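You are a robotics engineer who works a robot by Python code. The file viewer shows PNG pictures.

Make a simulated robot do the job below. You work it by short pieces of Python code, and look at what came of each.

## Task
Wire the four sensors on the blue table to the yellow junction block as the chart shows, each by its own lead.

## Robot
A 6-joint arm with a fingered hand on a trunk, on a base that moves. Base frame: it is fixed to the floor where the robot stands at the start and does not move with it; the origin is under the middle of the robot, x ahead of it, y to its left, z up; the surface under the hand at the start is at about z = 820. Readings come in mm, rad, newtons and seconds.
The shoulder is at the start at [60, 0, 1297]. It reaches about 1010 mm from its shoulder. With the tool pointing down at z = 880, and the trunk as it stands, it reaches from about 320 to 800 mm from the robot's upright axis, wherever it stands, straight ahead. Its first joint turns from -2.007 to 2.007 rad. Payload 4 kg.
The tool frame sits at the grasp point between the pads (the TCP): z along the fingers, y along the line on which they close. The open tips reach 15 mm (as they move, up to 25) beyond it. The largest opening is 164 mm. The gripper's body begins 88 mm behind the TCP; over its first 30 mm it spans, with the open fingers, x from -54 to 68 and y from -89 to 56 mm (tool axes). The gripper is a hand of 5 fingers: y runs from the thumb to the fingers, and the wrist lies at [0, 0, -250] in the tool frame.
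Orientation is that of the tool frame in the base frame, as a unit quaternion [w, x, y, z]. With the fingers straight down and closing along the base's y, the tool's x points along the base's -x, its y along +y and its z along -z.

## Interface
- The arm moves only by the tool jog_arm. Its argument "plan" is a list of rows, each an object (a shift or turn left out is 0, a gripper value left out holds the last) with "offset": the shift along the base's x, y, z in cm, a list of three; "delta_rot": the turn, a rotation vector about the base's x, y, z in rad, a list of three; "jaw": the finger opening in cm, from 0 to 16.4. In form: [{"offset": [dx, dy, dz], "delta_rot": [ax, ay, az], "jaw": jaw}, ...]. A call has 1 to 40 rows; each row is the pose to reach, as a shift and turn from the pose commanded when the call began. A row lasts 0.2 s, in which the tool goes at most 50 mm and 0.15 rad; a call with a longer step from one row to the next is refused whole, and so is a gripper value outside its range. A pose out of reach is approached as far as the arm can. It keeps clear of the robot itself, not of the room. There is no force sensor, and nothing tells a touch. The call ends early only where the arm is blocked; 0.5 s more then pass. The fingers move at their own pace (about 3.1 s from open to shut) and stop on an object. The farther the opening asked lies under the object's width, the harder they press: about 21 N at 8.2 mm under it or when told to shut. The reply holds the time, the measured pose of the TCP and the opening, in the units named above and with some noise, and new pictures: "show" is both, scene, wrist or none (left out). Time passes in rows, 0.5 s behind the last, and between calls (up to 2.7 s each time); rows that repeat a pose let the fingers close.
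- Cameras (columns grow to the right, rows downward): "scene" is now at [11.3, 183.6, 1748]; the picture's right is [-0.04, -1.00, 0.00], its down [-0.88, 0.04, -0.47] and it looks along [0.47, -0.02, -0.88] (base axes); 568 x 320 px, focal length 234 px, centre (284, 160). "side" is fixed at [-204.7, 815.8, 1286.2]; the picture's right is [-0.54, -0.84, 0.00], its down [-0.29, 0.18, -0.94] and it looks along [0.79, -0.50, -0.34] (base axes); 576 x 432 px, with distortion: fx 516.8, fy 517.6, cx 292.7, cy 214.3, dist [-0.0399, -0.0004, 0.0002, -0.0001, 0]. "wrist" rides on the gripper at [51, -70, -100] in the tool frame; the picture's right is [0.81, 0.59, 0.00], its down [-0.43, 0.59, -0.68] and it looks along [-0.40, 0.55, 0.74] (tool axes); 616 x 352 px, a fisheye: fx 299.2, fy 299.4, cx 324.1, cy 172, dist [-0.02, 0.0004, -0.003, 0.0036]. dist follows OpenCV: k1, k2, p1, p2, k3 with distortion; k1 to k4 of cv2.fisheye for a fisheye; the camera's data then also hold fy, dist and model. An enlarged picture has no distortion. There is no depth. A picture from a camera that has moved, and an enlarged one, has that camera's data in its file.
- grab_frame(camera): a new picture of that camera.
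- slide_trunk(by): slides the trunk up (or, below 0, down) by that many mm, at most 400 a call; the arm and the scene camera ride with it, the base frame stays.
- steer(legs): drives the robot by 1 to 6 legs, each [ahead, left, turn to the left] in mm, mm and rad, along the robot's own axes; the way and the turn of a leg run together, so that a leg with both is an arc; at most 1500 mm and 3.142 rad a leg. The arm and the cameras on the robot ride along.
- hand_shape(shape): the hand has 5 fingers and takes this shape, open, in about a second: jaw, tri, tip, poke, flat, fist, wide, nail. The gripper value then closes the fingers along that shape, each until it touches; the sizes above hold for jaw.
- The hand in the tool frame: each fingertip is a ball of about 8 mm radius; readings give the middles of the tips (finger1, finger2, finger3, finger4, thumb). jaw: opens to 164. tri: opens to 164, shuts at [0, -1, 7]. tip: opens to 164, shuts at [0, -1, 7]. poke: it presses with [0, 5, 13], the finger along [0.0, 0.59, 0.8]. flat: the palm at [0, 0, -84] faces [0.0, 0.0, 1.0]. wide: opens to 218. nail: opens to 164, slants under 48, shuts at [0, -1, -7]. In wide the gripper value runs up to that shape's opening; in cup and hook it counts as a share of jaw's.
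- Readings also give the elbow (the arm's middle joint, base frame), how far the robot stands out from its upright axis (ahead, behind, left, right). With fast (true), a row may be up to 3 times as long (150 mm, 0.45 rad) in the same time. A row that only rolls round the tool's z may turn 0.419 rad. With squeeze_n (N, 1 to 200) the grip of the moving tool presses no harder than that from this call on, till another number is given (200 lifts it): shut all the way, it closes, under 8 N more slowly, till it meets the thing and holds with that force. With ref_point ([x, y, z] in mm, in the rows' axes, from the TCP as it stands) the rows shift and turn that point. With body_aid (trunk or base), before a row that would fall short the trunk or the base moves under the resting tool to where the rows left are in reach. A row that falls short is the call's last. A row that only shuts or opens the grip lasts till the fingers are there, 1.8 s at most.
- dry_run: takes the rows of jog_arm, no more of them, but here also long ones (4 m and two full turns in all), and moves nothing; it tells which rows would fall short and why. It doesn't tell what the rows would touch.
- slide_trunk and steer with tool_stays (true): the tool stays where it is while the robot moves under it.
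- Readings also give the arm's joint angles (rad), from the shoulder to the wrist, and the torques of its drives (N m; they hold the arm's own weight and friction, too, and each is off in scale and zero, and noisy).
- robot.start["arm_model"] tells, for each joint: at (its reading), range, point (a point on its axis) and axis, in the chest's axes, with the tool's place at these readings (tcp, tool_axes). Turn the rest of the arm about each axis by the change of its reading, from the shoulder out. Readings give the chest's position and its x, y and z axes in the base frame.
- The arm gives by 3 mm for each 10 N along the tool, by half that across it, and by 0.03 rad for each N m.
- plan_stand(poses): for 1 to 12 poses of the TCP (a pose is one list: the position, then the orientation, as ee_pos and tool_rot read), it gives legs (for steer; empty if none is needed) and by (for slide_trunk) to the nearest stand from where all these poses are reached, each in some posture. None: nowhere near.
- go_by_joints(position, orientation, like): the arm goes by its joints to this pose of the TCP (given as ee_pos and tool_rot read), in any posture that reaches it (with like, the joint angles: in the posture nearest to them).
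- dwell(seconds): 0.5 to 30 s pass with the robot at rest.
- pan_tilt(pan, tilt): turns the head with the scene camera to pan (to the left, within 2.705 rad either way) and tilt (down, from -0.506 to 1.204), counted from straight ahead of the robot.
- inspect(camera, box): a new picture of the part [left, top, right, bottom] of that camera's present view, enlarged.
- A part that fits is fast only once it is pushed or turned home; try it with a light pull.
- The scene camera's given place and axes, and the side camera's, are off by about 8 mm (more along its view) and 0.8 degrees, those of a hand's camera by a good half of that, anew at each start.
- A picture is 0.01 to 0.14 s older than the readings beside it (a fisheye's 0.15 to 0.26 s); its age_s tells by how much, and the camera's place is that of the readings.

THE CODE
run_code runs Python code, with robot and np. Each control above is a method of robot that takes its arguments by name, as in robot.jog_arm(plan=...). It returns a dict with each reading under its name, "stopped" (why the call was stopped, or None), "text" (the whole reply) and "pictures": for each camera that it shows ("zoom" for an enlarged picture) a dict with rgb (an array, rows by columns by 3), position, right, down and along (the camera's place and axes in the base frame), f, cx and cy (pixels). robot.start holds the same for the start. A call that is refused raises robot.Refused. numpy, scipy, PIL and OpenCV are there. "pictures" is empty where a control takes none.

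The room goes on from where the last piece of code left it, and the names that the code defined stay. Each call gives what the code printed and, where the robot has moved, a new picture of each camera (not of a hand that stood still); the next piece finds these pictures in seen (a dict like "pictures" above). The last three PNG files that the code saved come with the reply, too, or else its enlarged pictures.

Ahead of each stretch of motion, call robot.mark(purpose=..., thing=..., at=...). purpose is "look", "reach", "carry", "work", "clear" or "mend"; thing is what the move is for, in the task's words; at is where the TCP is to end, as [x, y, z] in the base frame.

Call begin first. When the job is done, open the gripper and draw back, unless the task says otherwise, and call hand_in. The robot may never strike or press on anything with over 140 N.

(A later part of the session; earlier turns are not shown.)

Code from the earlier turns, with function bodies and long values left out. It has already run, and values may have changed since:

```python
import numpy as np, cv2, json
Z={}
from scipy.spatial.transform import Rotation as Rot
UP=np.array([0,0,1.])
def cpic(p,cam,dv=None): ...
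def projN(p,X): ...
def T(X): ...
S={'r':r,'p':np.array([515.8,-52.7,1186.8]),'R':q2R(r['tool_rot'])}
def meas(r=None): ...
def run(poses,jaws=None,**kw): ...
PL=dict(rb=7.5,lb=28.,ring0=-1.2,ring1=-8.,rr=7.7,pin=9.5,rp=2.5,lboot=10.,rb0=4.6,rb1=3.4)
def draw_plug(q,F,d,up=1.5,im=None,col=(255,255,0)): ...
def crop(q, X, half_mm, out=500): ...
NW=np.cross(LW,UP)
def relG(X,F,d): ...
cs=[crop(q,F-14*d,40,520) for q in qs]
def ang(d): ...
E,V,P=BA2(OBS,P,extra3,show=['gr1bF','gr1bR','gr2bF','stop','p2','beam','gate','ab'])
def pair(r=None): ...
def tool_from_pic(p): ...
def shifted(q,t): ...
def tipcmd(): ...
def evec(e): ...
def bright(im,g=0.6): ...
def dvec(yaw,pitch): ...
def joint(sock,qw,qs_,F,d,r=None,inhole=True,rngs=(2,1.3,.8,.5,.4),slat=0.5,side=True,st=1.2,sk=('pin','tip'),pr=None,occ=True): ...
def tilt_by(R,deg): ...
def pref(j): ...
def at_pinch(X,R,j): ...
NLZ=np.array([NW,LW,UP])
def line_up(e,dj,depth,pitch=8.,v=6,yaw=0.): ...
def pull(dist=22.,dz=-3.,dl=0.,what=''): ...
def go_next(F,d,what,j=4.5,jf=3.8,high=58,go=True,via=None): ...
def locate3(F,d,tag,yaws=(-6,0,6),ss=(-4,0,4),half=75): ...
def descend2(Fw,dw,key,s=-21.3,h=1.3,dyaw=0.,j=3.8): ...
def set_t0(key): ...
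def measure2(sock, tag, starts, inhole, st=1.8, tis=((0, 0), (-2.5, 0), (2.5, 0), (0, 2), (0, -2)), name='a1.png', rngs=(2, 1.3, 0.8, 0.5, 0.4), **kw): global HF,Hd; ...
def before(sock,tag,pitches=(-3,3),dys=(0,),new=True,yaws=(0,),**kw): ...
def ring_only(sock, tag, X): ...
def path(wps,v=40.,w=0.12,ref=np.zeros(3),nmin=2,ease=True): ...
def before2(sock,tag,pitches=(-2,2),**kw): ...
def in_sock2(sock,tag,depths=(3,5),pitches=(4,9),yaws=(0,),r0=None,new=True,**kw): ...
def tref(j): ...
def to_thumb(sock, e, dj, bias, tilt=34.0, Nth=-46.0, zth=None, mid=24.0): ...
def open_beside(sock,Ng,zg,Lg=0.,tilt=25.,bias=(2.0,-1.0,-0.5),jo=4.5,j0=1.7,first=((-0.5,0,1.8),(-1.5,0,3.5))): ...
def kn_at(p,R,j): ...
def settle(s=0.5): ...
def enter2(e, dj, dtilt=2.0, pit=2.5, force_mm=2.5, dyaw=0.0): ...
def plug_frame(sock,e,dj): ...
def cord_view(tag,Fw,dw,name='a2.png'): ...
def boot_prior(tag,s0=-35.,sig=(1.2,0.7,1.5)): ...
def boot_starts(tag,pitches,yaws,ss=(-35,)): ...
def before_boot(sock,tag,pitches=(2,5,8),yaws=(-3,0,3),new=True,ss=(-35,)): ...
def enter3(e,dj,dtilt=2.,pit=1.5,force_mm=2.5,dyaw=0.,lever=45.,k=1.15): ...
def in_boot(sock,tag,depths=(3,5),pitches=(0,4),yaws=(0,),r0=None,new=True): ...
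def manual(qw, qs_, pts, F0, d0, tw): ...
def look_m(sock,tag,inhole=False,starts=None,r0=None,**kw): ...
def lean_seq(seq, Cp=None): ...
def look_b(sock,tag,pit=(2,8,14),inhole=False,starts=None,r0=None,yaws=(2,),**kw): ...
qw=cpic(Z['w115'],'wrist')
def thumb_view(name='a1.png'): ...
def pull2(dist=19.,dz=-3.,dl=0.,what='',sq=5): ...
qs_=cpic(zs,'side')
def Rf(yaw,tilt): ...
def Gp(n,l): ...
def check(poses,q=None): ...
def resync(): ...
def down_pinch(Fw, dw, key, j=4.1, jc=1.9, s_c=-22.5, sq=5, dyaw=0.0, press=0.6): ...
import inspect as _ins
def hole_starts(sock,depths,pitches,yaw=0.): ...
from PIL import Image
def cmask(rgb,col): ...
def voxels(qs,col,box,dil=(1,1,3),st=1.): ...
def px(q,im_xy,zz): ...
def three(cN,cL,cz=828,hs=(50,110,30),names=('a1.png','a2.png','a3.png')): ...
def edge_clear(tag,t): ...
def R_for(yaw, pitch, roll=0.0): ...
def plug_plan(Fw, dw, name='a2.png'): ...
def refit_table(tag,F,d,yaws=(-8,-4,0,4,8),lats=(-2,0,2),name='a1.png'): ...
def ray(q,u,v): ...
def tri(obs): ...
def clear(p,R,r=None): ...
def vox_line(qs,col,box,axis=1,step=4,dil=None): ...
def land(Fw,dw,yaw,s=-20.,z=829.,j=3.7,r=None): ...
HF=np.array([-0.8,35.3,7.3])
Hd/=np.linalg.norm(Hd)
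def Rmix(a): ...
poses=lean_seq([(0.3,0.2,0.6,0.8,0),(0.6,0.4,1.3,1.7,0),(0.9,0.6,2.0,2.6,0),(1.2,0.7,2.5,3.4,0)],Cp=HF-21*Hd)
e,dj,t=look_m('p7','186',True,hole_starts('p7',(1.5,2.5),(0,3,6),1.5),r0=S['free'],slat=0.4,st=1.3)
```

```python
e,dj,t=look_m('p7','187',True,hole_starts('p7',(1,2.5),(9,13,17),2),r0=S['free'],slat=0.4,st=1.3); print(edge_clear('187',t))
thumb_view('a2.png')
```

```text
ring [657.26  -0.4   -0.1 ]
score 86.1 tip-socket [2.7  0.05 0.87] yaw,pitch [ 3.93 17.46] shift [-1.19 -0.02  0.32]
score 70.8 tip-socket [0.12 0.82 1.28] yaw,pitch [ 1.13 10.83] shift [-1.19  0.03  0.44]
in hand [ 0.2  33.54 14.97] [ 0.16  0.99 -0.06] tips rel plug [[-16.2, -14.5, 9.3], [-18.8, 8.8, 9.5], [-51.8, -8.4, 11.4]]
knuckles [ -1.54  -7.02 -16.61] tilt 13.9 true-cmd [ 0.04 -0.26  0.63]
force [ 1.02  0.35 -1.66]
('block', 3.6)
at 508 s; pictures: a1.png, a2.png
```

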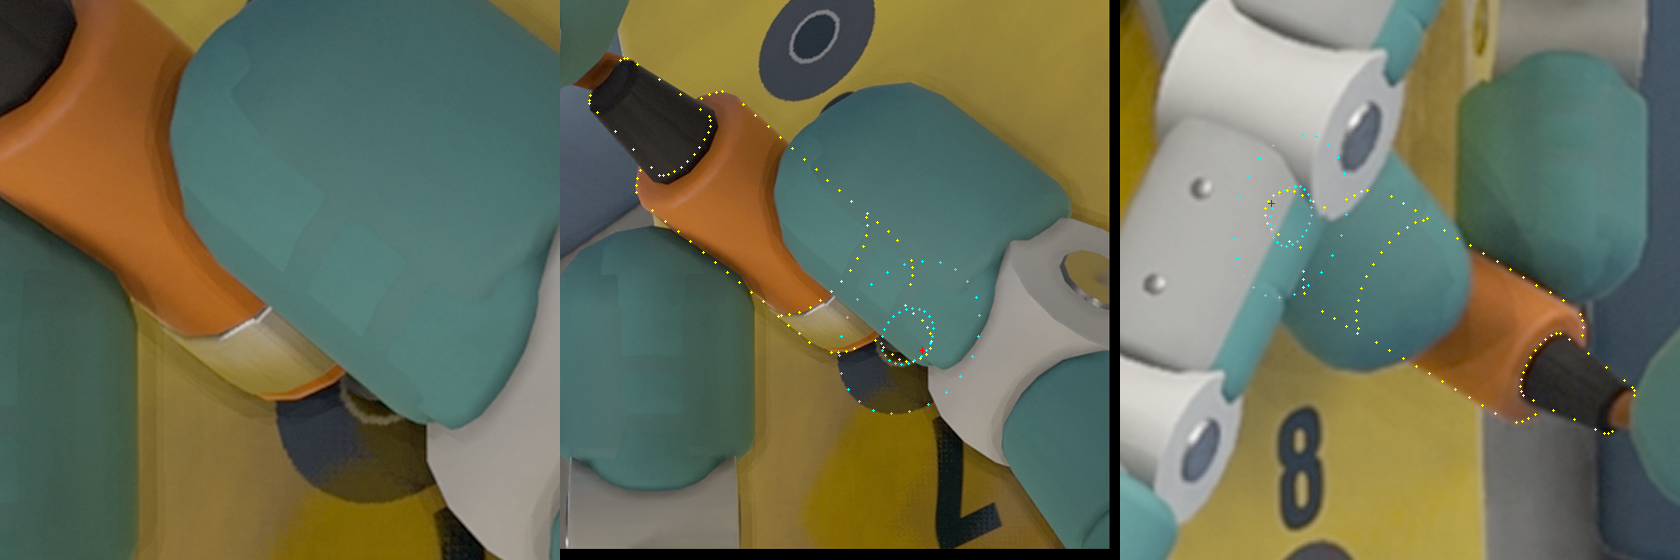

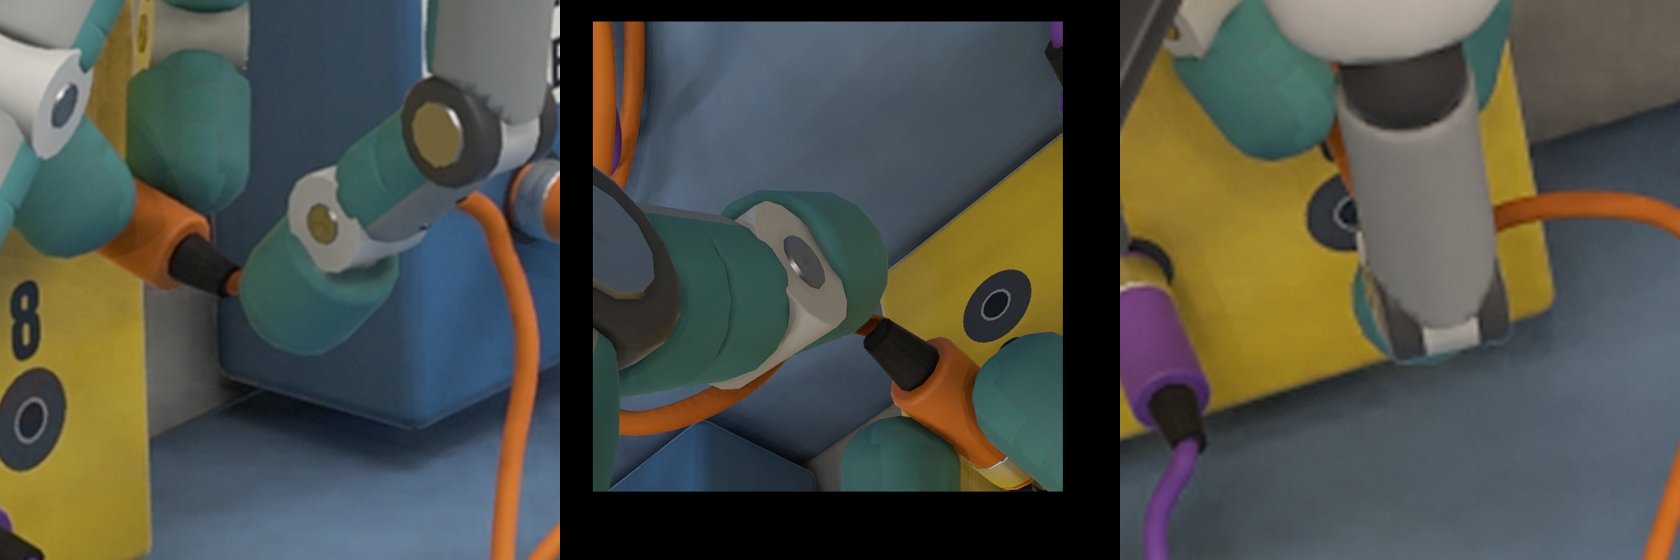

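```python
dP=dj.copy(); FP=P['p7']+evec(e)-10*dP; print(T(FP),ang(dP))
q3=three(-70,-90,890,hs=(60,110,30),names=(None,None,None))
print(vox_line(q3,'orange',((-130,-30),(-130,-66),(850,930)),axis=1,step=4))
upP=np.cross(np.cross(dP,UP),dP); upP/=np.linalg.norm(upP)
Rg=Rf(2.,31.5); Xg=FP-20.5*dP-1.5*upP
off=evec((0.5,-0.4,0.))
pg,_=at_pinch(Xg-off,Rg,3.6)
Xnow=S['p']+S['R']@pref(2.15)
def Rm(a): return Rot.from_rotvec(Rot.from_matrix(Rg@S['R'].T).as_rotvec()*a).as_matrix()@S['R']
poses=[]
for a,b,j in ((0.05,0.0,2.9),(0.2,0.05,3.6),(0.4,0.2,3.6),(0.6,0.45,3.6),(0.8,0.72,3.6),(0.95,0.93,3.6),(1,1,3.6)):
    dX=Xg-off-Xnow; dv=(dX@upP)*upP; X=Xnow+b*dv+min(1,2.5*a)*(dX-dv)
    poses.append(at_pinch(X,Rm(a),j))
check(poses)
for q_ in poses:
    print(clear(*q_,S['r175']),[relG(q_[0]+q_[1]@np.array(S['r175']['fingertips'][i]),FP,dP).round(1).tolist() for i in (1,2,4)],[T(q_[0]+q_[1]@np.array(S['r175']['fingertips'][i])).round(0).tolist() for i in (0,3,4)])
```

```text
[ -7.02 -64.39 910.64] [ 3.93 17.46]
[(-110, [-62.0, 900.0]), (-106, [-63.0, 904.0]), (-102, [-65.0, 907.0]), (-98, [-72.0, 857.0]), (-94, [-78.0, 858.0]), (-90, [-81.0, 857.0]), (-86, [-84.0, 854.0]), (-82, [-88.0, 852.0]), (-78, [-92.0, 850.0])]
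7 rows; q min [-0.5   0.68  0.    1.3  -0.18  0.3   0.24] max [-0.5   0.79  0.    1.62 -0.05  0.81  0.26] step [0.   0.03 0.   0.08 0.03 0.11 0.01]
('block', 1.9) [[-11.5, -18.4, 7.7], [-17.9, 12.8, 8.7], [-63.0, -10.0, 10.6]] [[-74.0, 54.0, 919.0], [-94.0, -170.0, 915.0], [-71.0, -59.0, 902.0]]
('block', 7.9) [[-15.7, -18.0, 7.5], [-21.5, 13.4, 8.3], [-67.1, -8.5, 8.0]] [[-80.0, 52.0, 915.0], [-96.0, -172.0, 910.0], [-74.0, -60.0, 898.0]]
('block', 11.2) [[-17.6, -16.8, 6.1], [-22.6, 14.8, 6.7], [-68.7, -5.9, 3.6]] [[-83.0, 49.0, 909.0], [-94.0, -175.0, 905.0], [-74.0, -63.0, 893.0]]
('block', 12.4) [[-18.1, -16.8, 3.8], [-22.2, 14.8, 4.1], [-68.6, -4.6, -1.8]] [[-85.0, 48.0, 903.0], [-90.0, -177.0, 900.0], [-72.0, -64.0, 888.0]]
('block', 13.4) [[-18.5, -16.9, 1.2], [-21.8, 14.8, 1.3], [-68.2, -3.2, -7.5]] [[-87.0, 46.0, 896.0], [-85.0, -178.0, 894.0], [-70.0, -65.0, 883.0]]
('block', 13.9) [[-18.8, -17.0, -0.9], [-21.4, 14.9, -0.8], [-67.8, -2.2, -11.7]] [[-88.0, 45.0, 890.0], [-82.0, -180.0, 890.0], [-68.0, -66.0, 879.0]]
('block', 13.8) [[-18.9, -17.0, -1.6], [-21.3, 14.9, -1.5], [-67.6, -1.9, -13.1]] [[-88.0, 45.0, 889.0], [-81.0, -180.0, 889.0], [-68.0, -67.0, 878.0]]
at 508 s; pictures: 1460_zoom.png, 1462_zoom.png, 1464_zoom.png
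```

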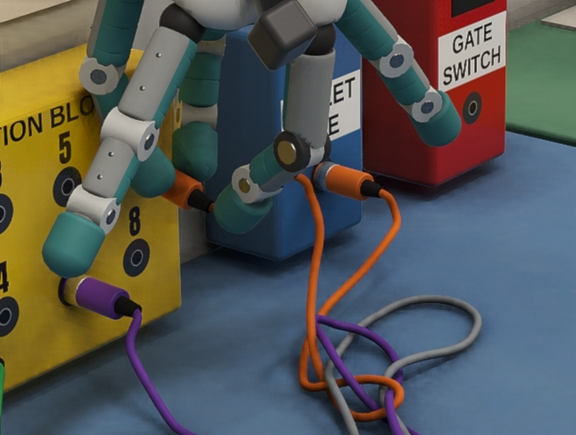

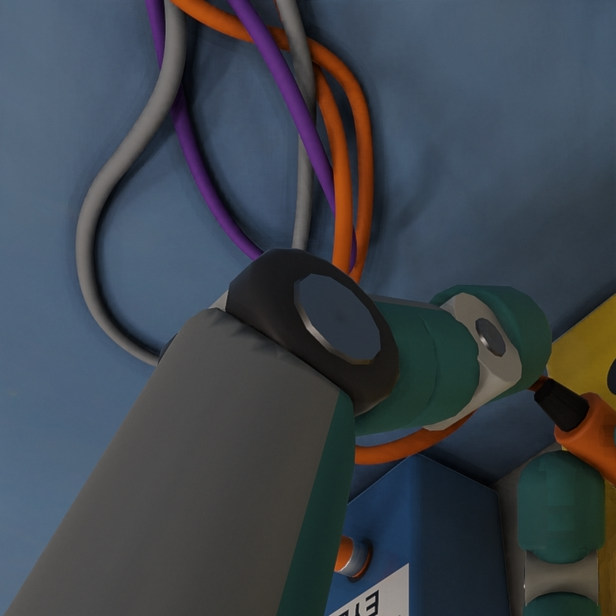

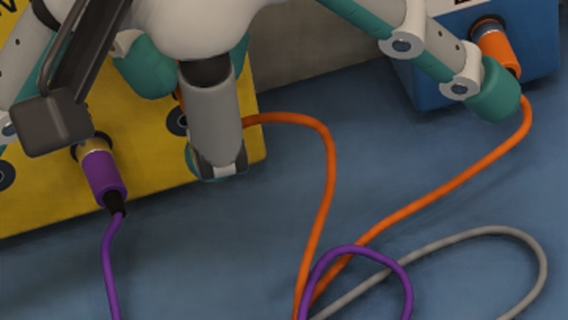

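```python
rtP=np.cross(dP,UP); rtP/=np.linalg.norm(rtP)
Xg=FP-20.0*dP-1.5*upP+0.9*rtP
poses=[]
for a,b,j in ((0.04,0.0,2.8),(0.2,0.03,3.7),(0.4,0.18,3.7),(0.6,0.42,3.7),(0.8,0.7,3.7),(0.94,0.92,3.7),(1,1,3.7)):
    dX=Xg-off-Xnow; dv=(dX@upP)*upP; X=Xnow+b*dv+min(1,2.5*a)*(dX-dv)
    poses.append(at_pinch(X,Rm(a),j))
check(poses)
robot.mark(purpose='mend',thing='new pinch on the orange plug at port 7',at=poses[-1][0].tolist())
run(poses,[3.7]+[None]*6); settle(0.5); S['free']=S['r']
pt,Rt=meas(); HF=Rt.T@(FP-pt); Hd=Rt.T@dP
e,dj,t=look_m('p7','188',True,hole_starts('p7',(1.5,3),(14,19,24),4),slat=0.6,st=1.3); print(edge_clear('188',t))
```

```text
7 rows; q min [-0.5   0.68  0.    1.29 -0.18  0.3   0.24] max [-0.5   0.79  0.    1.62 -0.05  0.81  0.26] step [0.   0.04 0.   0.08 0.03 0.11 0.01]
t 510.1 stopped None tcp(T) [-47.58 -66.17 897.9 ] err [0.23 0.75 0.06] rot err mrad [-6.82  5.27 -0.92] w 36.6
  q [-0.5   0.67  0.    1.62 -0.18  0.31  0.26] tq [  0.77 -20.91  -0.23  -9.79  -0.13  -0.86  -0.06] chest z 1098.3
  tips f2,f3,th [[16.0, 20.6, 5.7], [-16.4, 21.0, 6.9], [0.2, -27.0, 6.9]]
t 510.6 stopped None tcp(T) [-47.54 -66.07 898.1 ] err [0.27 0.85 0.26] rot err mrad [-6.82  5.27 -0.92] w 36.6
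  q [-0.5   0.67  0.    1.62 -0.18  0.31  0.26] tq [  1.35 -19.78   0.5   -9.57  -0.08  -0.7   -0.02] chest z 1098.3
  tips f2,f3,th [[16.0, 20.6, 5.7], [-16.4, 21.0, 6.9], [0.2, -27.0, 6.9]]
ring [881.72   0.65   0.5 ]
score 80.2 tip-socket [ 0.5  -0.2   0.21] yaw,pitch [ 3.79 22.06] shift [-1.71  0.74  1.11]
score 73.5 tip-socket [ 0.6  -0.82 -0.8 ] yaw,pitch [ 1.85 19.24] shift [-1.27  0.63  1.03]
score 50.0 tip-socket [ 9.46  1.31 -1.17] yaw,pitch [ 7.5  10.48] shift [0.21 0.19 0.79]
in hand [ 0.35 39.14 11.37] [0.03 0.99 0.16] tips rel plug [[-18.7, -16.2, 2.4], [-19.1, 16.2, 1.8], [-66.0, -1.6, -6.1]]
knuckles [-20.41 -13.8  -16.62] tilt 31.5 true-cmd [-0.48  0.62  0.87]
('block', 13.9)
at 511 s; pictures: scene, wrist, side, a1.png
```

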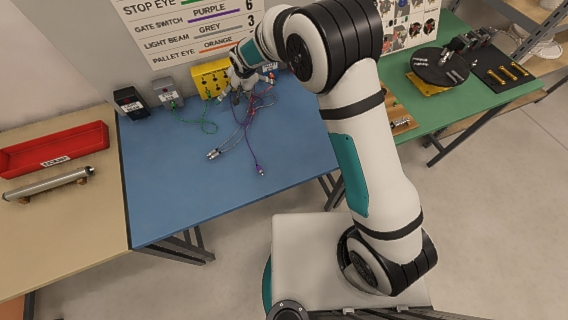

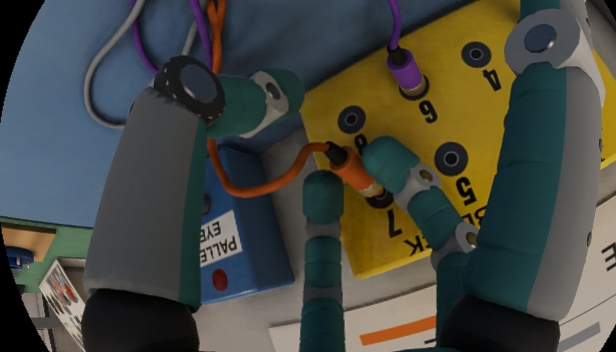

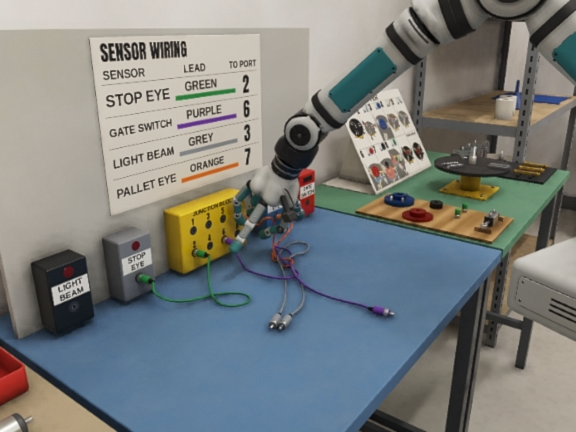

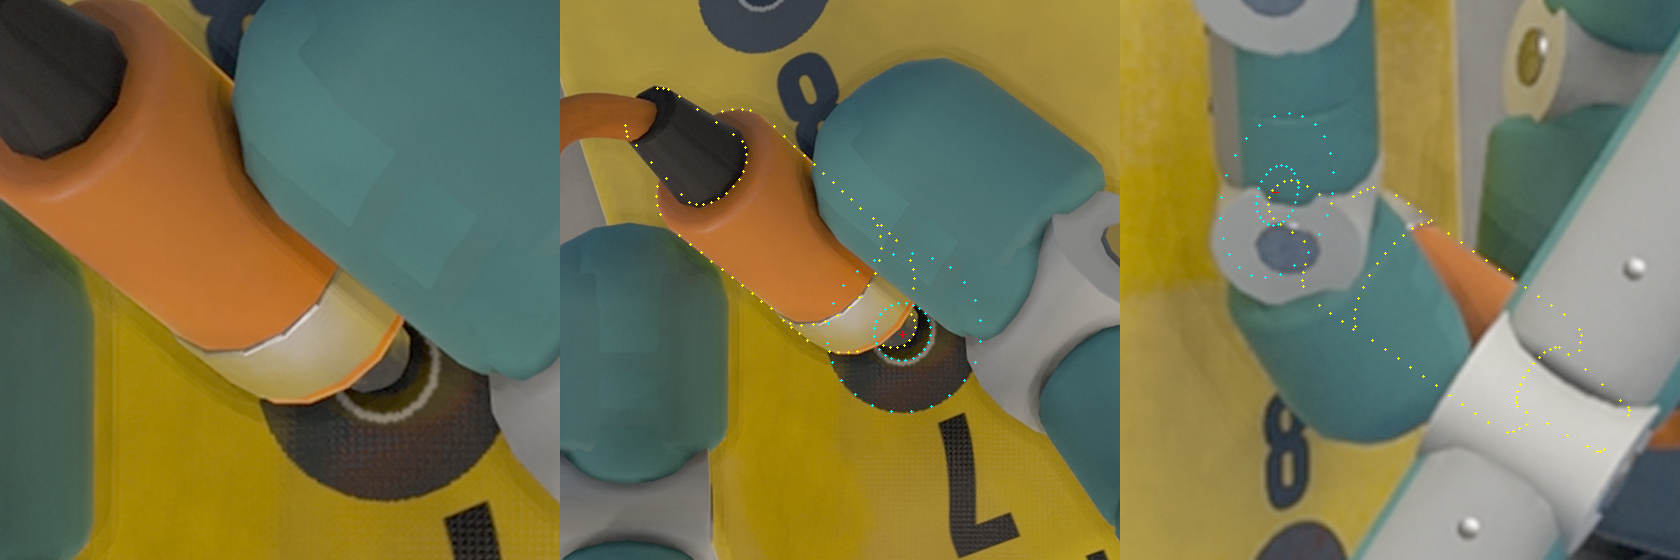

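```python
e,dj,t=look_m('p7','189',True,hole_starts('p7',(0.5,2),(19,23,27),3),slat=0.6,st=1.3)
dP=dj.copy(); FP=P['p7']+evec(e)-10*dP; rtP=np.cross(dP,UP); rtP/=np.linalg.norm(rtP); upP=np.cross(rtP,dP)
pt,Rt=tool_from_pic(Z['w189']); rel=relG(pt+t+Rt@pair(),FP,dP); print('pair',rel)
assert abs(rel[0]+19)<3.5 and abs(rel[1])<2.5 and -1<rel[2]<7
mv=(-20.8-rel[0])*dP-rel[1]*rtP+(-1.3-rel[2])*upP; X0=S['p']+S['R']@pref(3.6); R0=S['R']
poses=[at_pinch(X0+a*mv,tilt_by(R0,2.5*a),3.6) for a in (0.5,0.9,1,1,1,1)]; check(poses)
run(poses,[None]*4+[2.15,None],squeeze_n=7); settle(0.5); S['free']=S['r']
pt,Rt=meas(); HF=np.array([0.5,34.5,8.]); Hd=Rt.T@dP
e,dj,t=look_m('p7','190',st=1.3); print(edge_clear('190',t))
```

```text
ring [881.07   0.65   0.65]
score 79.4 tip-socket [ 0.49 -0.17  0.22] yaw,pitch [ 3.84 22.09] shift [-1.79  0.76  1.15]
score 65.4 tip-socket [ 0.4  -0.51  0.31] yaw,pitch [ 2.39 22.16] shift [0.3  0.17 0.78]
score 49.0 tip-socket [ 9.22 -2.89  0.15] yaw,pitch [ 2.77 29.01] shift [0.57 0.09 0.75]
in hand [ 0.34 39.19 11.45] [0.03 0.99 0.16] tips rel plug [[-18.8, -16.3, 2.5], [-19.2, 16.2, 1.9], [-66.1, -1.7, -6.0]]
knuckles [-20.5  -13.89 -16.71] tilt 31.5 true-cmd [-0.57  0.65  0.91]
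pair [-18.98  -0.06   2.19]
6 rows; q min [-0.5   0.67  0.    1.64 -0.26  0.23  0.29] max [-0.5   0.67  0.    1.66 -0.21  0.27  0.34] step [0.   0.   0.   0.01 0.04 0.03 0.04]
t 512.8 stopped None tcp(T) [-47.01 -65.53 894.  ] err [0.92 1.48 1.01] rot err mrad [-2.91 -0.18  0.77] w 26.9
  q [-0.5   0.67  0.    1.66 -0.26  0.23  0.34] tq [  1.57 -20.39   0.11  -9.53  -0.05  -0.88  -0.1 ] chest z 1098.3
  tips f2,f3,th [[13.4, 14.6, 5.3], [-11.3, 12.1, 3.8], [0.4, -13.8, 2.8]]
t 513.3 stopped None tcp(T) [-47.01 -65.53 894.  ] err [0.92 1.48 1.01] rot err mrad [-2.91 -0.18  0.77] w 24.8
  q [-0.5   0.67  0.    1.66 -0.26  0.23  0.34] tq [  1.66 -20.33   0.21  -9.02  -0.11  -0.7   -0.02] chest z 1098.3
  tips f2,f3,th [[13.6, 14.6, 6.1], [-12.3, 12.4, 5.9], [0.2, -12.9, 3.2]]
ring [977.49  -0.4    0.2 ]
score 60.6 tip-socket [-4.18 -4.77 -7.13] yaw,pitch [-3.58 10.87] shift [ 0.16 -0.67  0.42]
score 55.8 tip-socket [10.4  -9.01 -9.09] yaw,pitch [-2.36 14.49] shift [-0.02 -0.61  0.45]
score 44.3 tip-socket [-0.69 -1.45 -1.55] yaw,pitch [ 3.49 21.16] shift [ 0.07 -0.62  0.47]
in hand [-2.12 31.89  9.53] [-0.09  0.92  0.39] tips rel plug [[-18.7, -14.1, -3.4], [-18.3, 11.9, -4.4], [-43.8, 1.7, -11.6]]
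knuckles [-24.94 -19.12 -21.38] tilt 34.0 true-cmd [1.9  0.08 0.94]
('block', 19.2)
at 513 s; pictures: scene, wrist, side, a1.png
```

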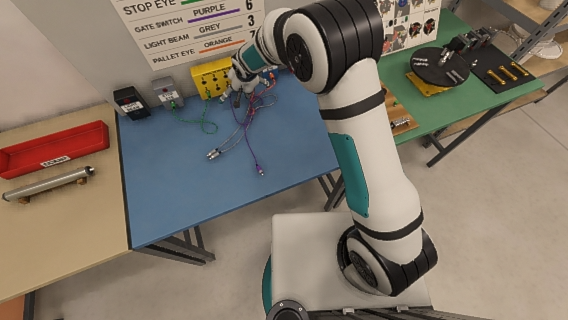

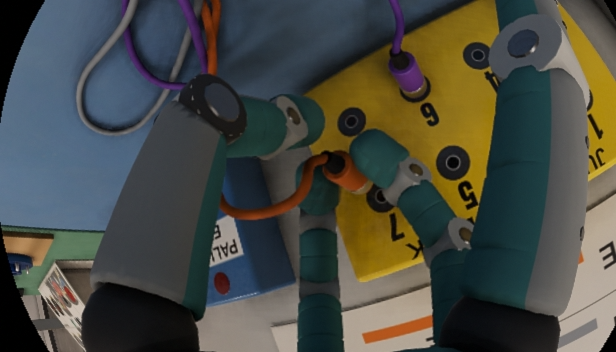

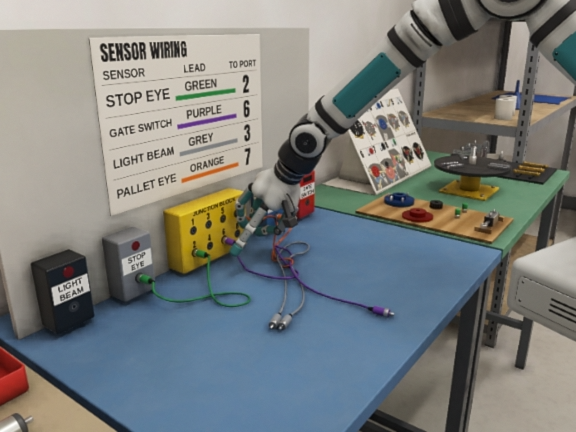

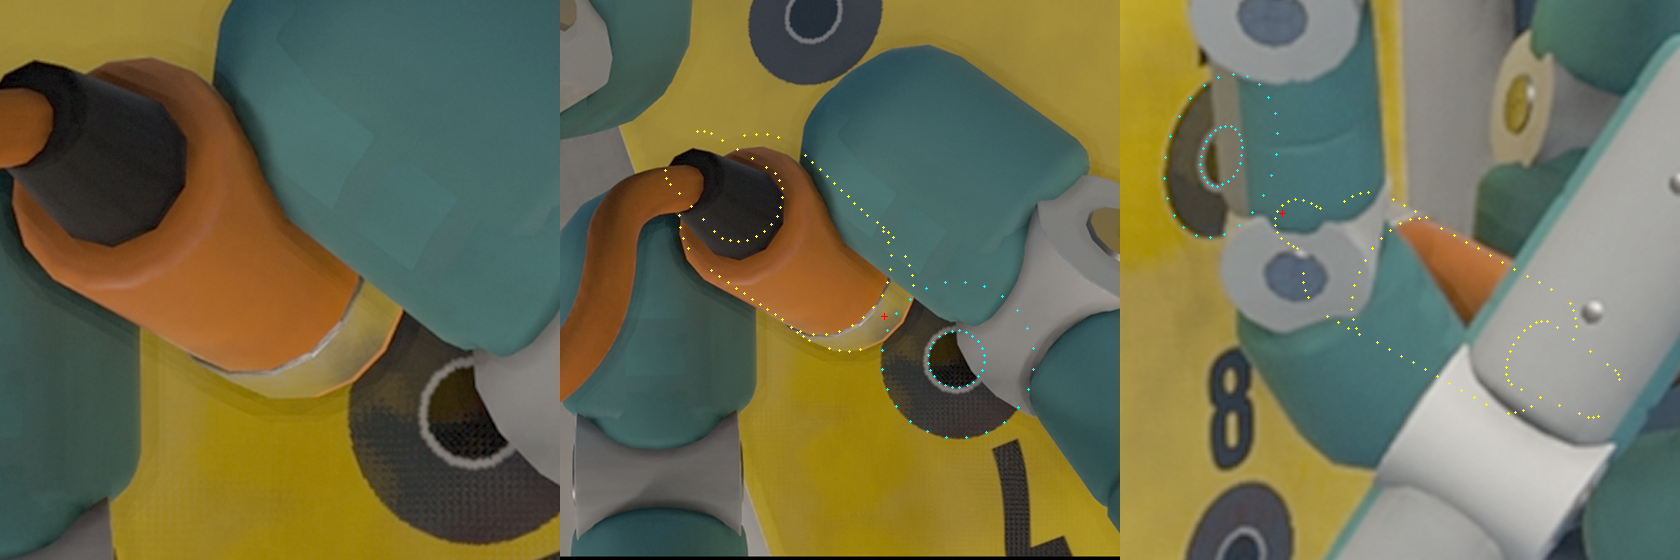

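```python
p,R=meas(); Xc=p+R@np.array([0.5,13.5,3.])+evec((1.2,-0.3,-0.2))
starts=[]
for pit in (-2,4,10):
    for yw in (-4,3):
        for s_ in (18,22):
            d=dvec(yw,pit); starts.append((Xc+s_*d,d))
e,dj,t=look_m('p7','191',False,starts,st=1.3); print(edge_clear('191',t))
thumb_view('a2.png')
```

```text
ring [995.09  -0.55   0.2 ]
score 69.4 tip-socket [-11.16  -5.19 -10.86] yaw,pitch [-7.38  0.93] shift [-2.31  0.06  0.66]
score 66.2 tip-socket [ -6.26  -6.59 -11.22] yaw,pitch [-7.04  1.95] shift [-0.4  -0.53  0.48]
score 65.2 tip-socket [ -5.11  -6.4  -11.3 ] yaw,pitch [-5.66  2.27] shift [-1.38 -0.24  0.61]
in hand [-2.44 26.79  8.81] [-0.16  0.83  0.54] tips rel plug [[-14.1, -13.9, -4.4], [-11.9, 11.9, -5.4], [-36.3, 3.3, -16.8]]
knuckles [-27.42 -21.59 -23.85] tilt 34.0 true-cmd [-0.58  0.82  1.18]
('block', 21.7)
at 513 s; pictures: a1.png, a2.png
```

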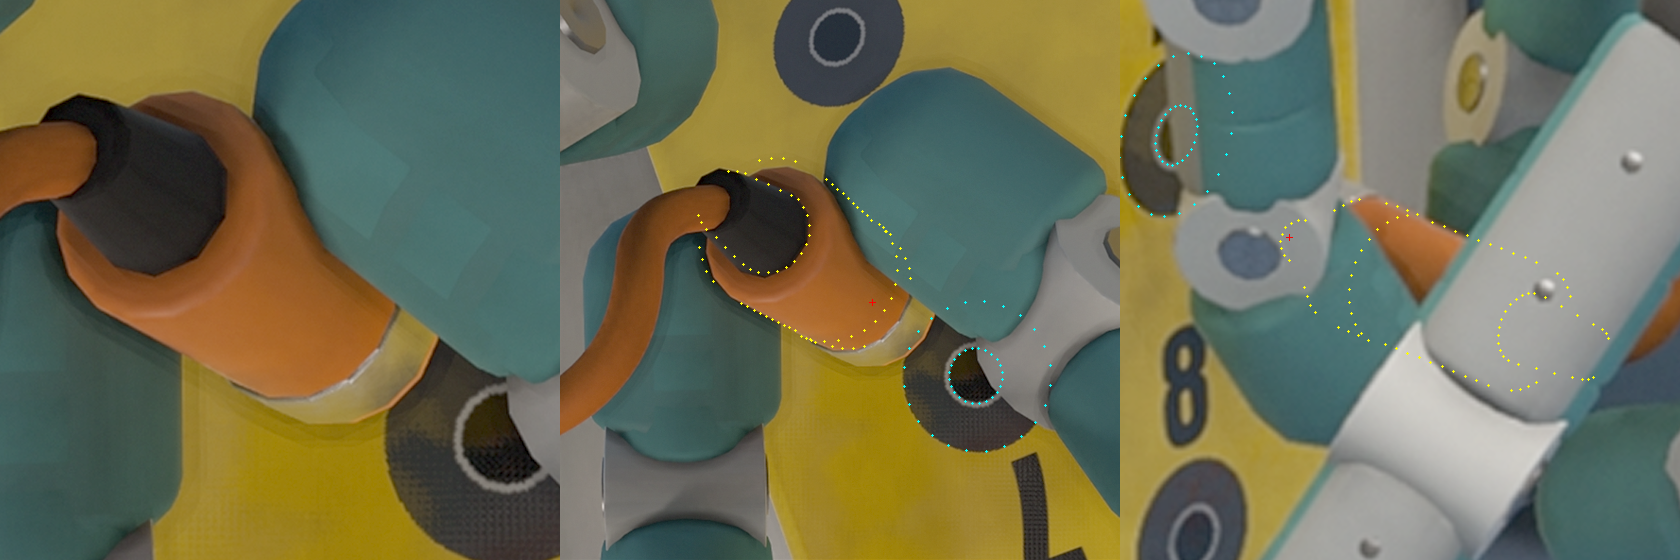

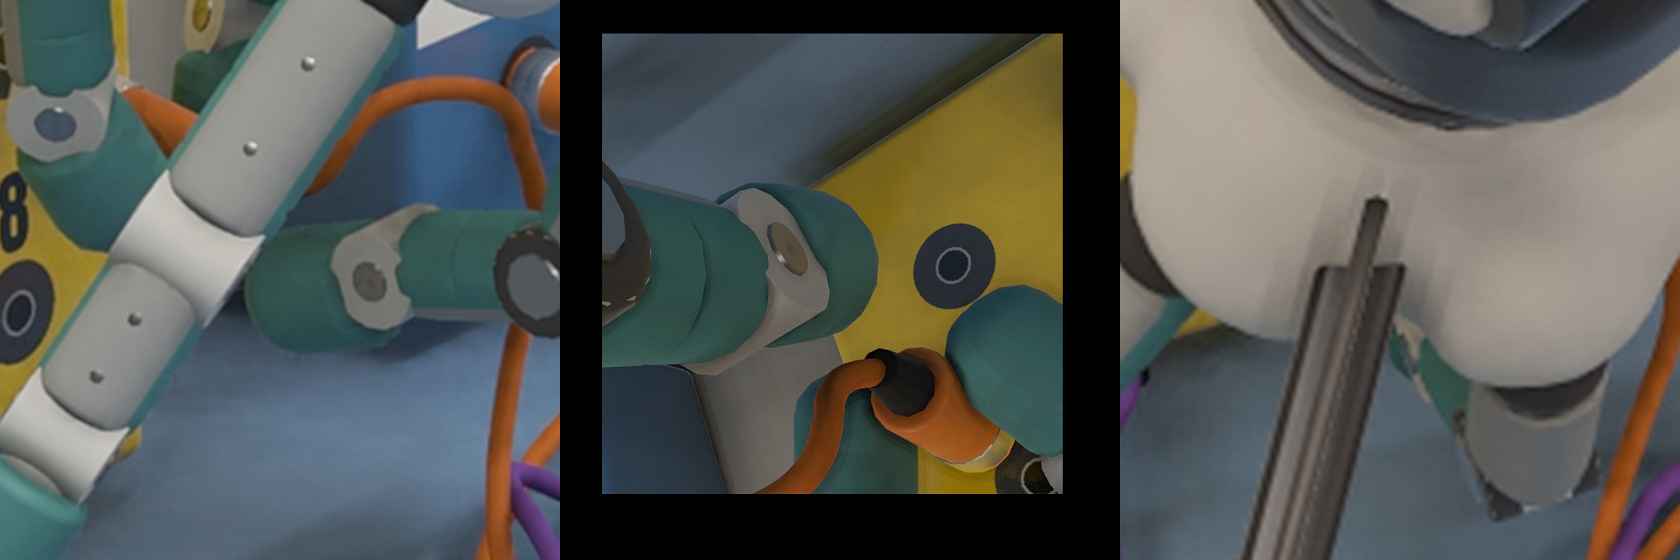

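```python
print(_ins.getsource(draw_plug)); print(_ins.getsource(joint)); 
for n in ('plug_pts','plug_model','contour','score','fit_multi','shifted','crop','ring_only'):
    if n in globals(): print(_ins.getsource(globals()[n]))
qw=cpic(Z['w191'],'wrist'); qs_=cpic(Z['s191'],'side')
Xv=meas()[0]+meas()[1]@np.array([0.5,13.5,3.])
cw=crop(qw,Xv,28,1000); Image.fromarray(bright(cw['rgb'],0.7)).save('a1.png')
cs=crop(qs_,Xv,35,1000); Image.fromarray(bright(cs['rgb'],0.8)).save('a2.png')
```

```text
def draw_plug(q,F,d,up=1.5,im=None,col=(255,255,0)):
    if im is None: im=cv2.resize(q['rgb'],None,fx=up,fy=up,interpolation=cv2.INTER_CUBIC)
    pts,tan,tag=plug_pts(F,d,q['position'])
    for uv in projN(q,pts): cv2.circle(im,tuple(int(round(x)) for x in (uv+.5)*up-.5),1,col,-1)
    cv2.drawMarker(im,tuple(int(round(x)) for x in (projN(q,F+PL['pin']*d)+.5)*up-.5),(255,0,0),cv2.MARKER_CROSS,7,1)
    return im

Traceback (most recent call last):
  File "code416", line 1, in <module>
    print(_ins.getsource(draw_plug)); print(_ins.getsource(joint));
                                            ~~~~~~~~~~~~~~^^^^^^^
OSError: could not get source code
at 513 s; pictures: none, as the robot has not moved
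```

```python
print(PL)
qw=cpic(Z['w191'],'wrist'); qs_=cpic(Z['s191'],'side')
Xv=meas()[0]+meas()[1]@np.array([0.5,13.5,3.])
cw=crop(qw,Xv,28,1000); Image.fromarray(bright(cw['rgb'],0.7)).save('a1.png')
cs=crop(qs_,Xv,35,1000); Image.fromarray(bright(cs['rgb'],0.8)).save('a2.png')
```

```text
{'rb': 7.0, 'lb': 28.0, 'ring0': -1.2, 'ring1': -8.0, 'rr': 7.2, 'pin': 10.0, 'rp': 2.5, 'lboot': 10.0, 'rb0': 3.9, 'rb1': 2.9}
at 513 s; pictures: a1.png, a2.png
```

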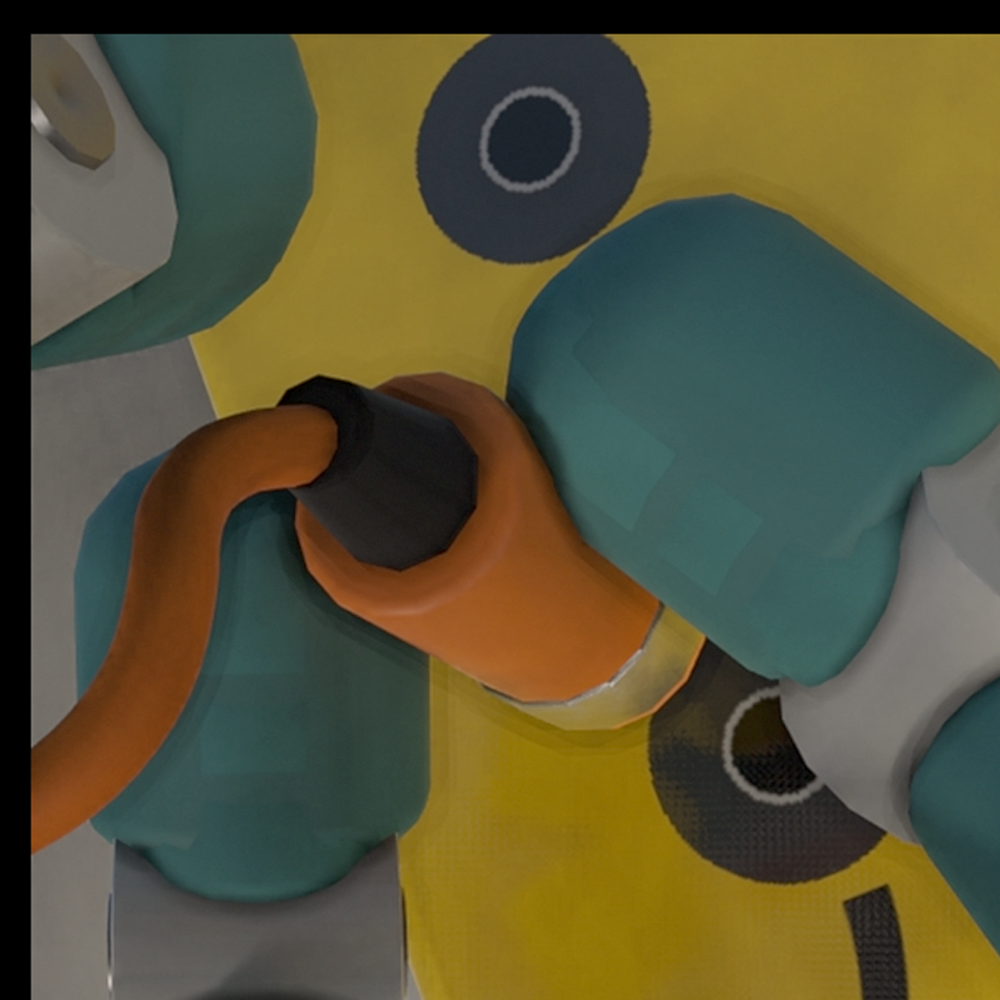

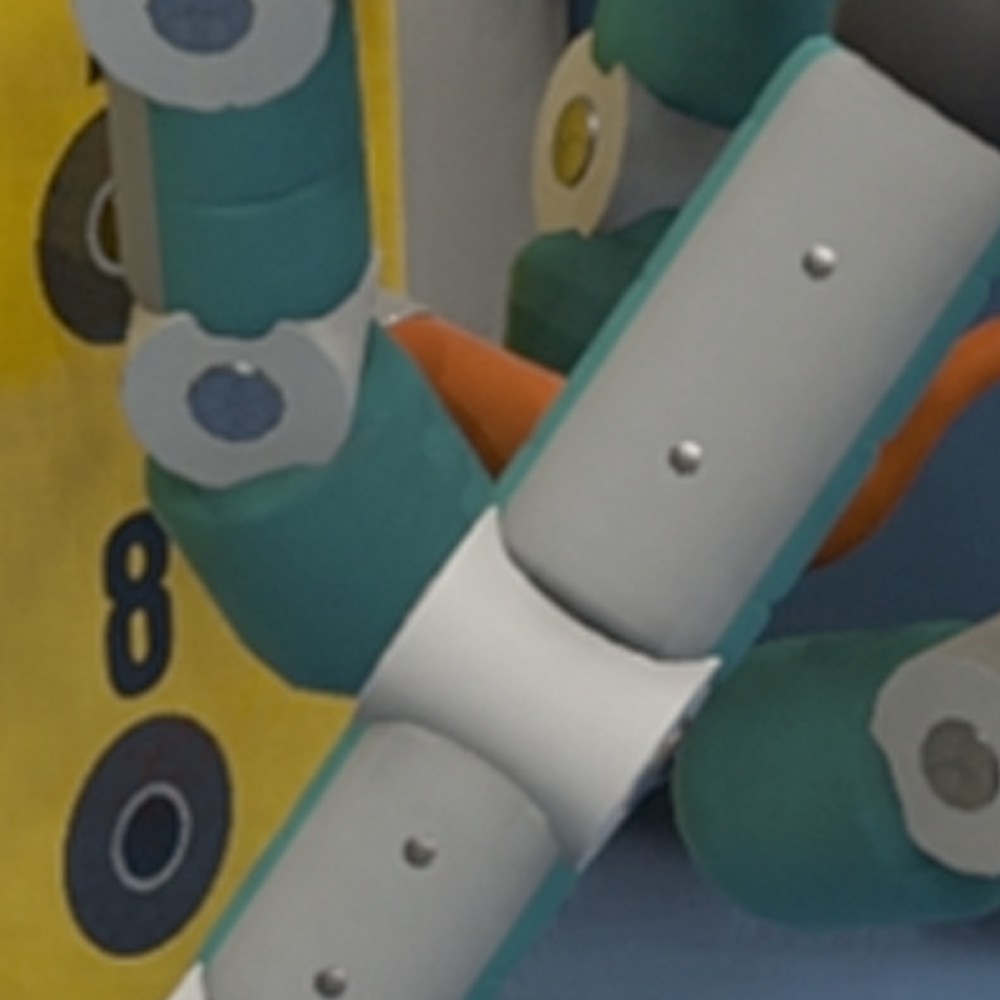

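```python
from scipy.optimize import least_squares
def hand_fit(cams,feats,F0,d0):
    # feats: (camera index, kind, s, radius, pixels); kind 'c' = circle round the axis, 's' = silhouette of the cylinder
    a=np.linspace(0,2*np.pi,240,endpoint=False)[:,None]
    def res(x):
        d=dvec(x[3],x[4]); F=F0+evec(x[:3]); e1=np.cross(d,UP); e1/=np.linalg.norm(e1); e2=np.cross(e1,d); out=[]
        for ci,kind,s_,r_,px in feats:
            q=cams[ci]; sc=q['f']/((F-q['position'])@q['along'])
            for u in px:
                if kind=='c':
                    uv=projN(q,F+s_*d+r_*(np.cos(a)*e1+np.sin(a)*e2)); k=np.argmin(np.linalg.norm(uv-u,axis=1)); tn=uv[(k+1)%240]-uv[k-1]; tn/=np.linalg.norm(tn)
                    out.append(((u-uv[k])@np.array([-tn[1],tn[0]]))/sc)
                else:
                    v=q['along']+q['right']*(u[0]-q['cx']+.5)/q['f']+q['down']*(u[1]-q['cy']+.5)/q['f']; n=np.cross(v,d); n/=np.linalg.norm(n)
                    out.append(abs((F-q['position'])@n)-r_)
        return np.array(out)
    o=least_squares(res,[0,0,0,*ang(d0)],diff_step=None,x_scale=[1,1,1,2,2],jac='3-point'); print('rms',np.sqrt(np.mean(o.fun**2)).round(2))
    return F0+evec(o.x[:3]),dvec(*o.x[3:])
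b_,e1_,e2_=ring_only('p7','191',P['p7']); tt=S['t0']+b_[1]*e1_+b_[2]*e2_
feats=[(0,'c',-8,7.1,[(486,686),(530,703),(570,702),(612,682),(644,648),(662,608)]),
(0,'c',-1.0,7.1,[(560,727),(612,728),(655,712),(686,682),(704,642)]),
(0,'c',-28,3.9,[(477,470),(474,505),(445,553),(402,571),(362,560),(462,435)]),
(0,'c',-38,2.9,[(318,376),(290,392),(350,382),(372,415)]),
(0,'c',-27.2,6.9,[(440,373),(400,377),(485,388),(297,520),(305,565),(340,607)]),
(0,'s',0,7,[(380,627),(440,660),(480,684)]),
(1,'s',0,7,[(430,315),(500,347),(560,376)]),(1,'c',-8,7.1,[(412,314),(390,321)])]
d0=dvec(-3,6); F,d=hand_fit([shifted(cw,tt),cs],feats,Xv+20*d0,d0)
pt,Rt=tool_from_pic(Z['w191']); HF,Hd=Rt.T@(F-tt-pt),Rt.T@d; ft=np.array(S['r']['fingertips'])
print('tip-socket',NLZ@(F+10*d-P['p7']),ang(d),'in hand',HF,Hd,[relG(pt+tt+Rt@ft[i],F,d).round(1).tolist() for i in (1,2,4)])
Image.fromarray(np.hstack([draw_plug(shifted(cw,tt),F,d,0.8),draw_plug(cs,F,d,0.8)])).save('a1.png')
```

```text
rms 0.2
tip-socket [-4.51 -4.13 -7.92] [-2.23  8.21] in hand [-1.81 31.87  9.37] [-0.07  0.9   0.43] [[-18.1, -14.2, -4.4], [-18.3, 11.8, -5.4], [-43.1, 1.0, -13.8]]
at 513 s; pictures: a1.png
```

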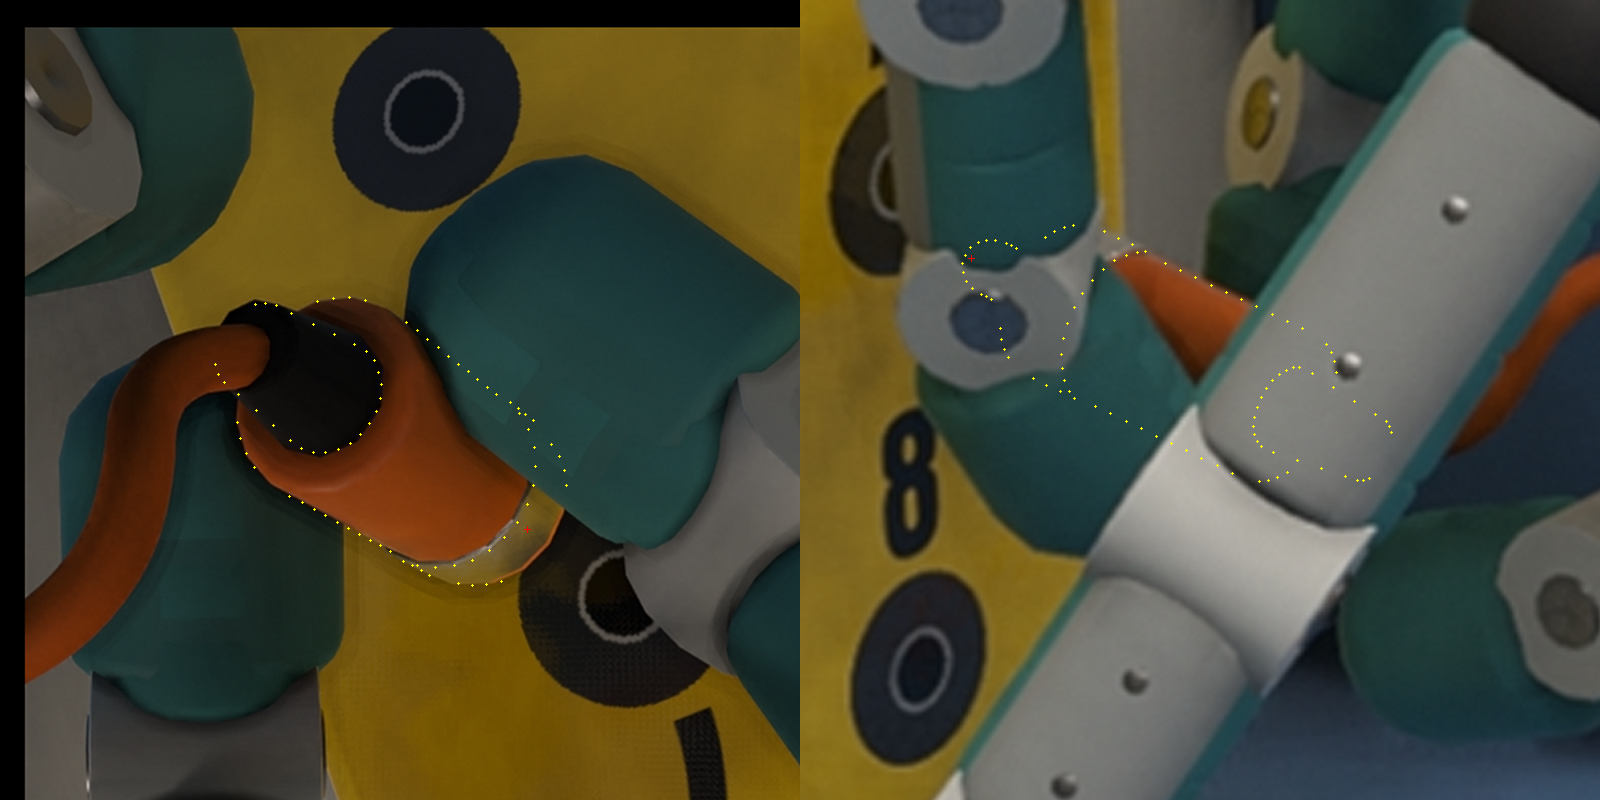

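```python
e=NLZ@(F+10*d-P['p7']); dj=d.copy()
robot.mark(purpose='carry',thing='orange plug to port 7',at=(S['p']+evec((3,4,12))).tolist())
ref=HF+10*Hd; X=tipcmd()-evec(e)-2.0*NW
R=Rot.from_rotvec(UP*np.radians(0-ang(dj)[0])).as_matrix()@tilt_by(S['R'],0.-ang(dj)[1])
poses=path([(X-2*NW,R),(X,R)],v=3.5,w=0.04,ref=ref); check(poses); print(min((clear(*q_) for q_ in poses),key=lambda a:a[1]),[clear(poses[-1][0]+k*NW,R) for k in (2,8,12)])
run(poses); settle(0.5); S['free']=S['r']
e,dj,t=look_m('p7','192',st=1.3); print(edge_clear('192',t))
```

```text
6 rows; q min [-0.5   0.67  0.    1.52 -0.18  0.28  0.09] max [-0.49  0.7   0.    1.63 -0.04  0.48  0.25] step [0.   0.01 0.   0.04 0.07 0.07 0.08]
('block', 16.4) [('block', 14.4), ('block', 8.4), ('block', 4.4)]
t 515.0 stopped None tcp(T) [-46.12 -65.44 906.5 ] err [ 0.53 -0.9  -0.47] rot err mrad [ 0.19  1.04 -0.55] w 22.2
  q [-0.49  0.69  0.    1.52 -0.04  0.48  0.08] tq [  1.33 -21.78   0.63 -10.24  -0.11  -0.89   0.11] chest z 1098.3
  tips f2,f3,th [[12.2, 14.2, 6.6], [-12.7, 15.4, 7.4], [0.7, -19.3, 6.3]]
t 515.6 stopped None tcp(T) [-45.77 -65.36 906.8 ] err [ 0.88 -0.82 -0.17] rot err mrad [ 0.19  1.04 -0.55] w 22.3
  q [-0.49  0.69  0.    1.52 -0.04  0.48  0.08] tq [  1.44 -21.26   0.33  -9.67  -0.01  -0.66  -0.07] chest z 1098.3
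  tips f2,f3,th [[12.2, 14.2, 6.6], [-11.7, 15.1, 7.4], [0.7, -19.3, 6.3]]
ring [702.04   0.8    0.05]
score 66.0 tip-socket [0.36 2.71 2.27] yaw,pitch [6.91 6.39] shift [-0.38  0.49  0.74]
in hand [-0.22 35.06  9.75] [0.05 0.94 0.33] tips rel plug [[-20.1, -13.4, -4.0], [-20.1, 10.6, -4.4], [-52.3, -3.4, -14.8]]
knuckles [-15.3  -13.33 -18.21] tilt 25.7 true-cmd [ 1.21 -0.12  0.52]
('block', 13.4)
at 516 s; pictures: scene, wrist, side, a1.png
```

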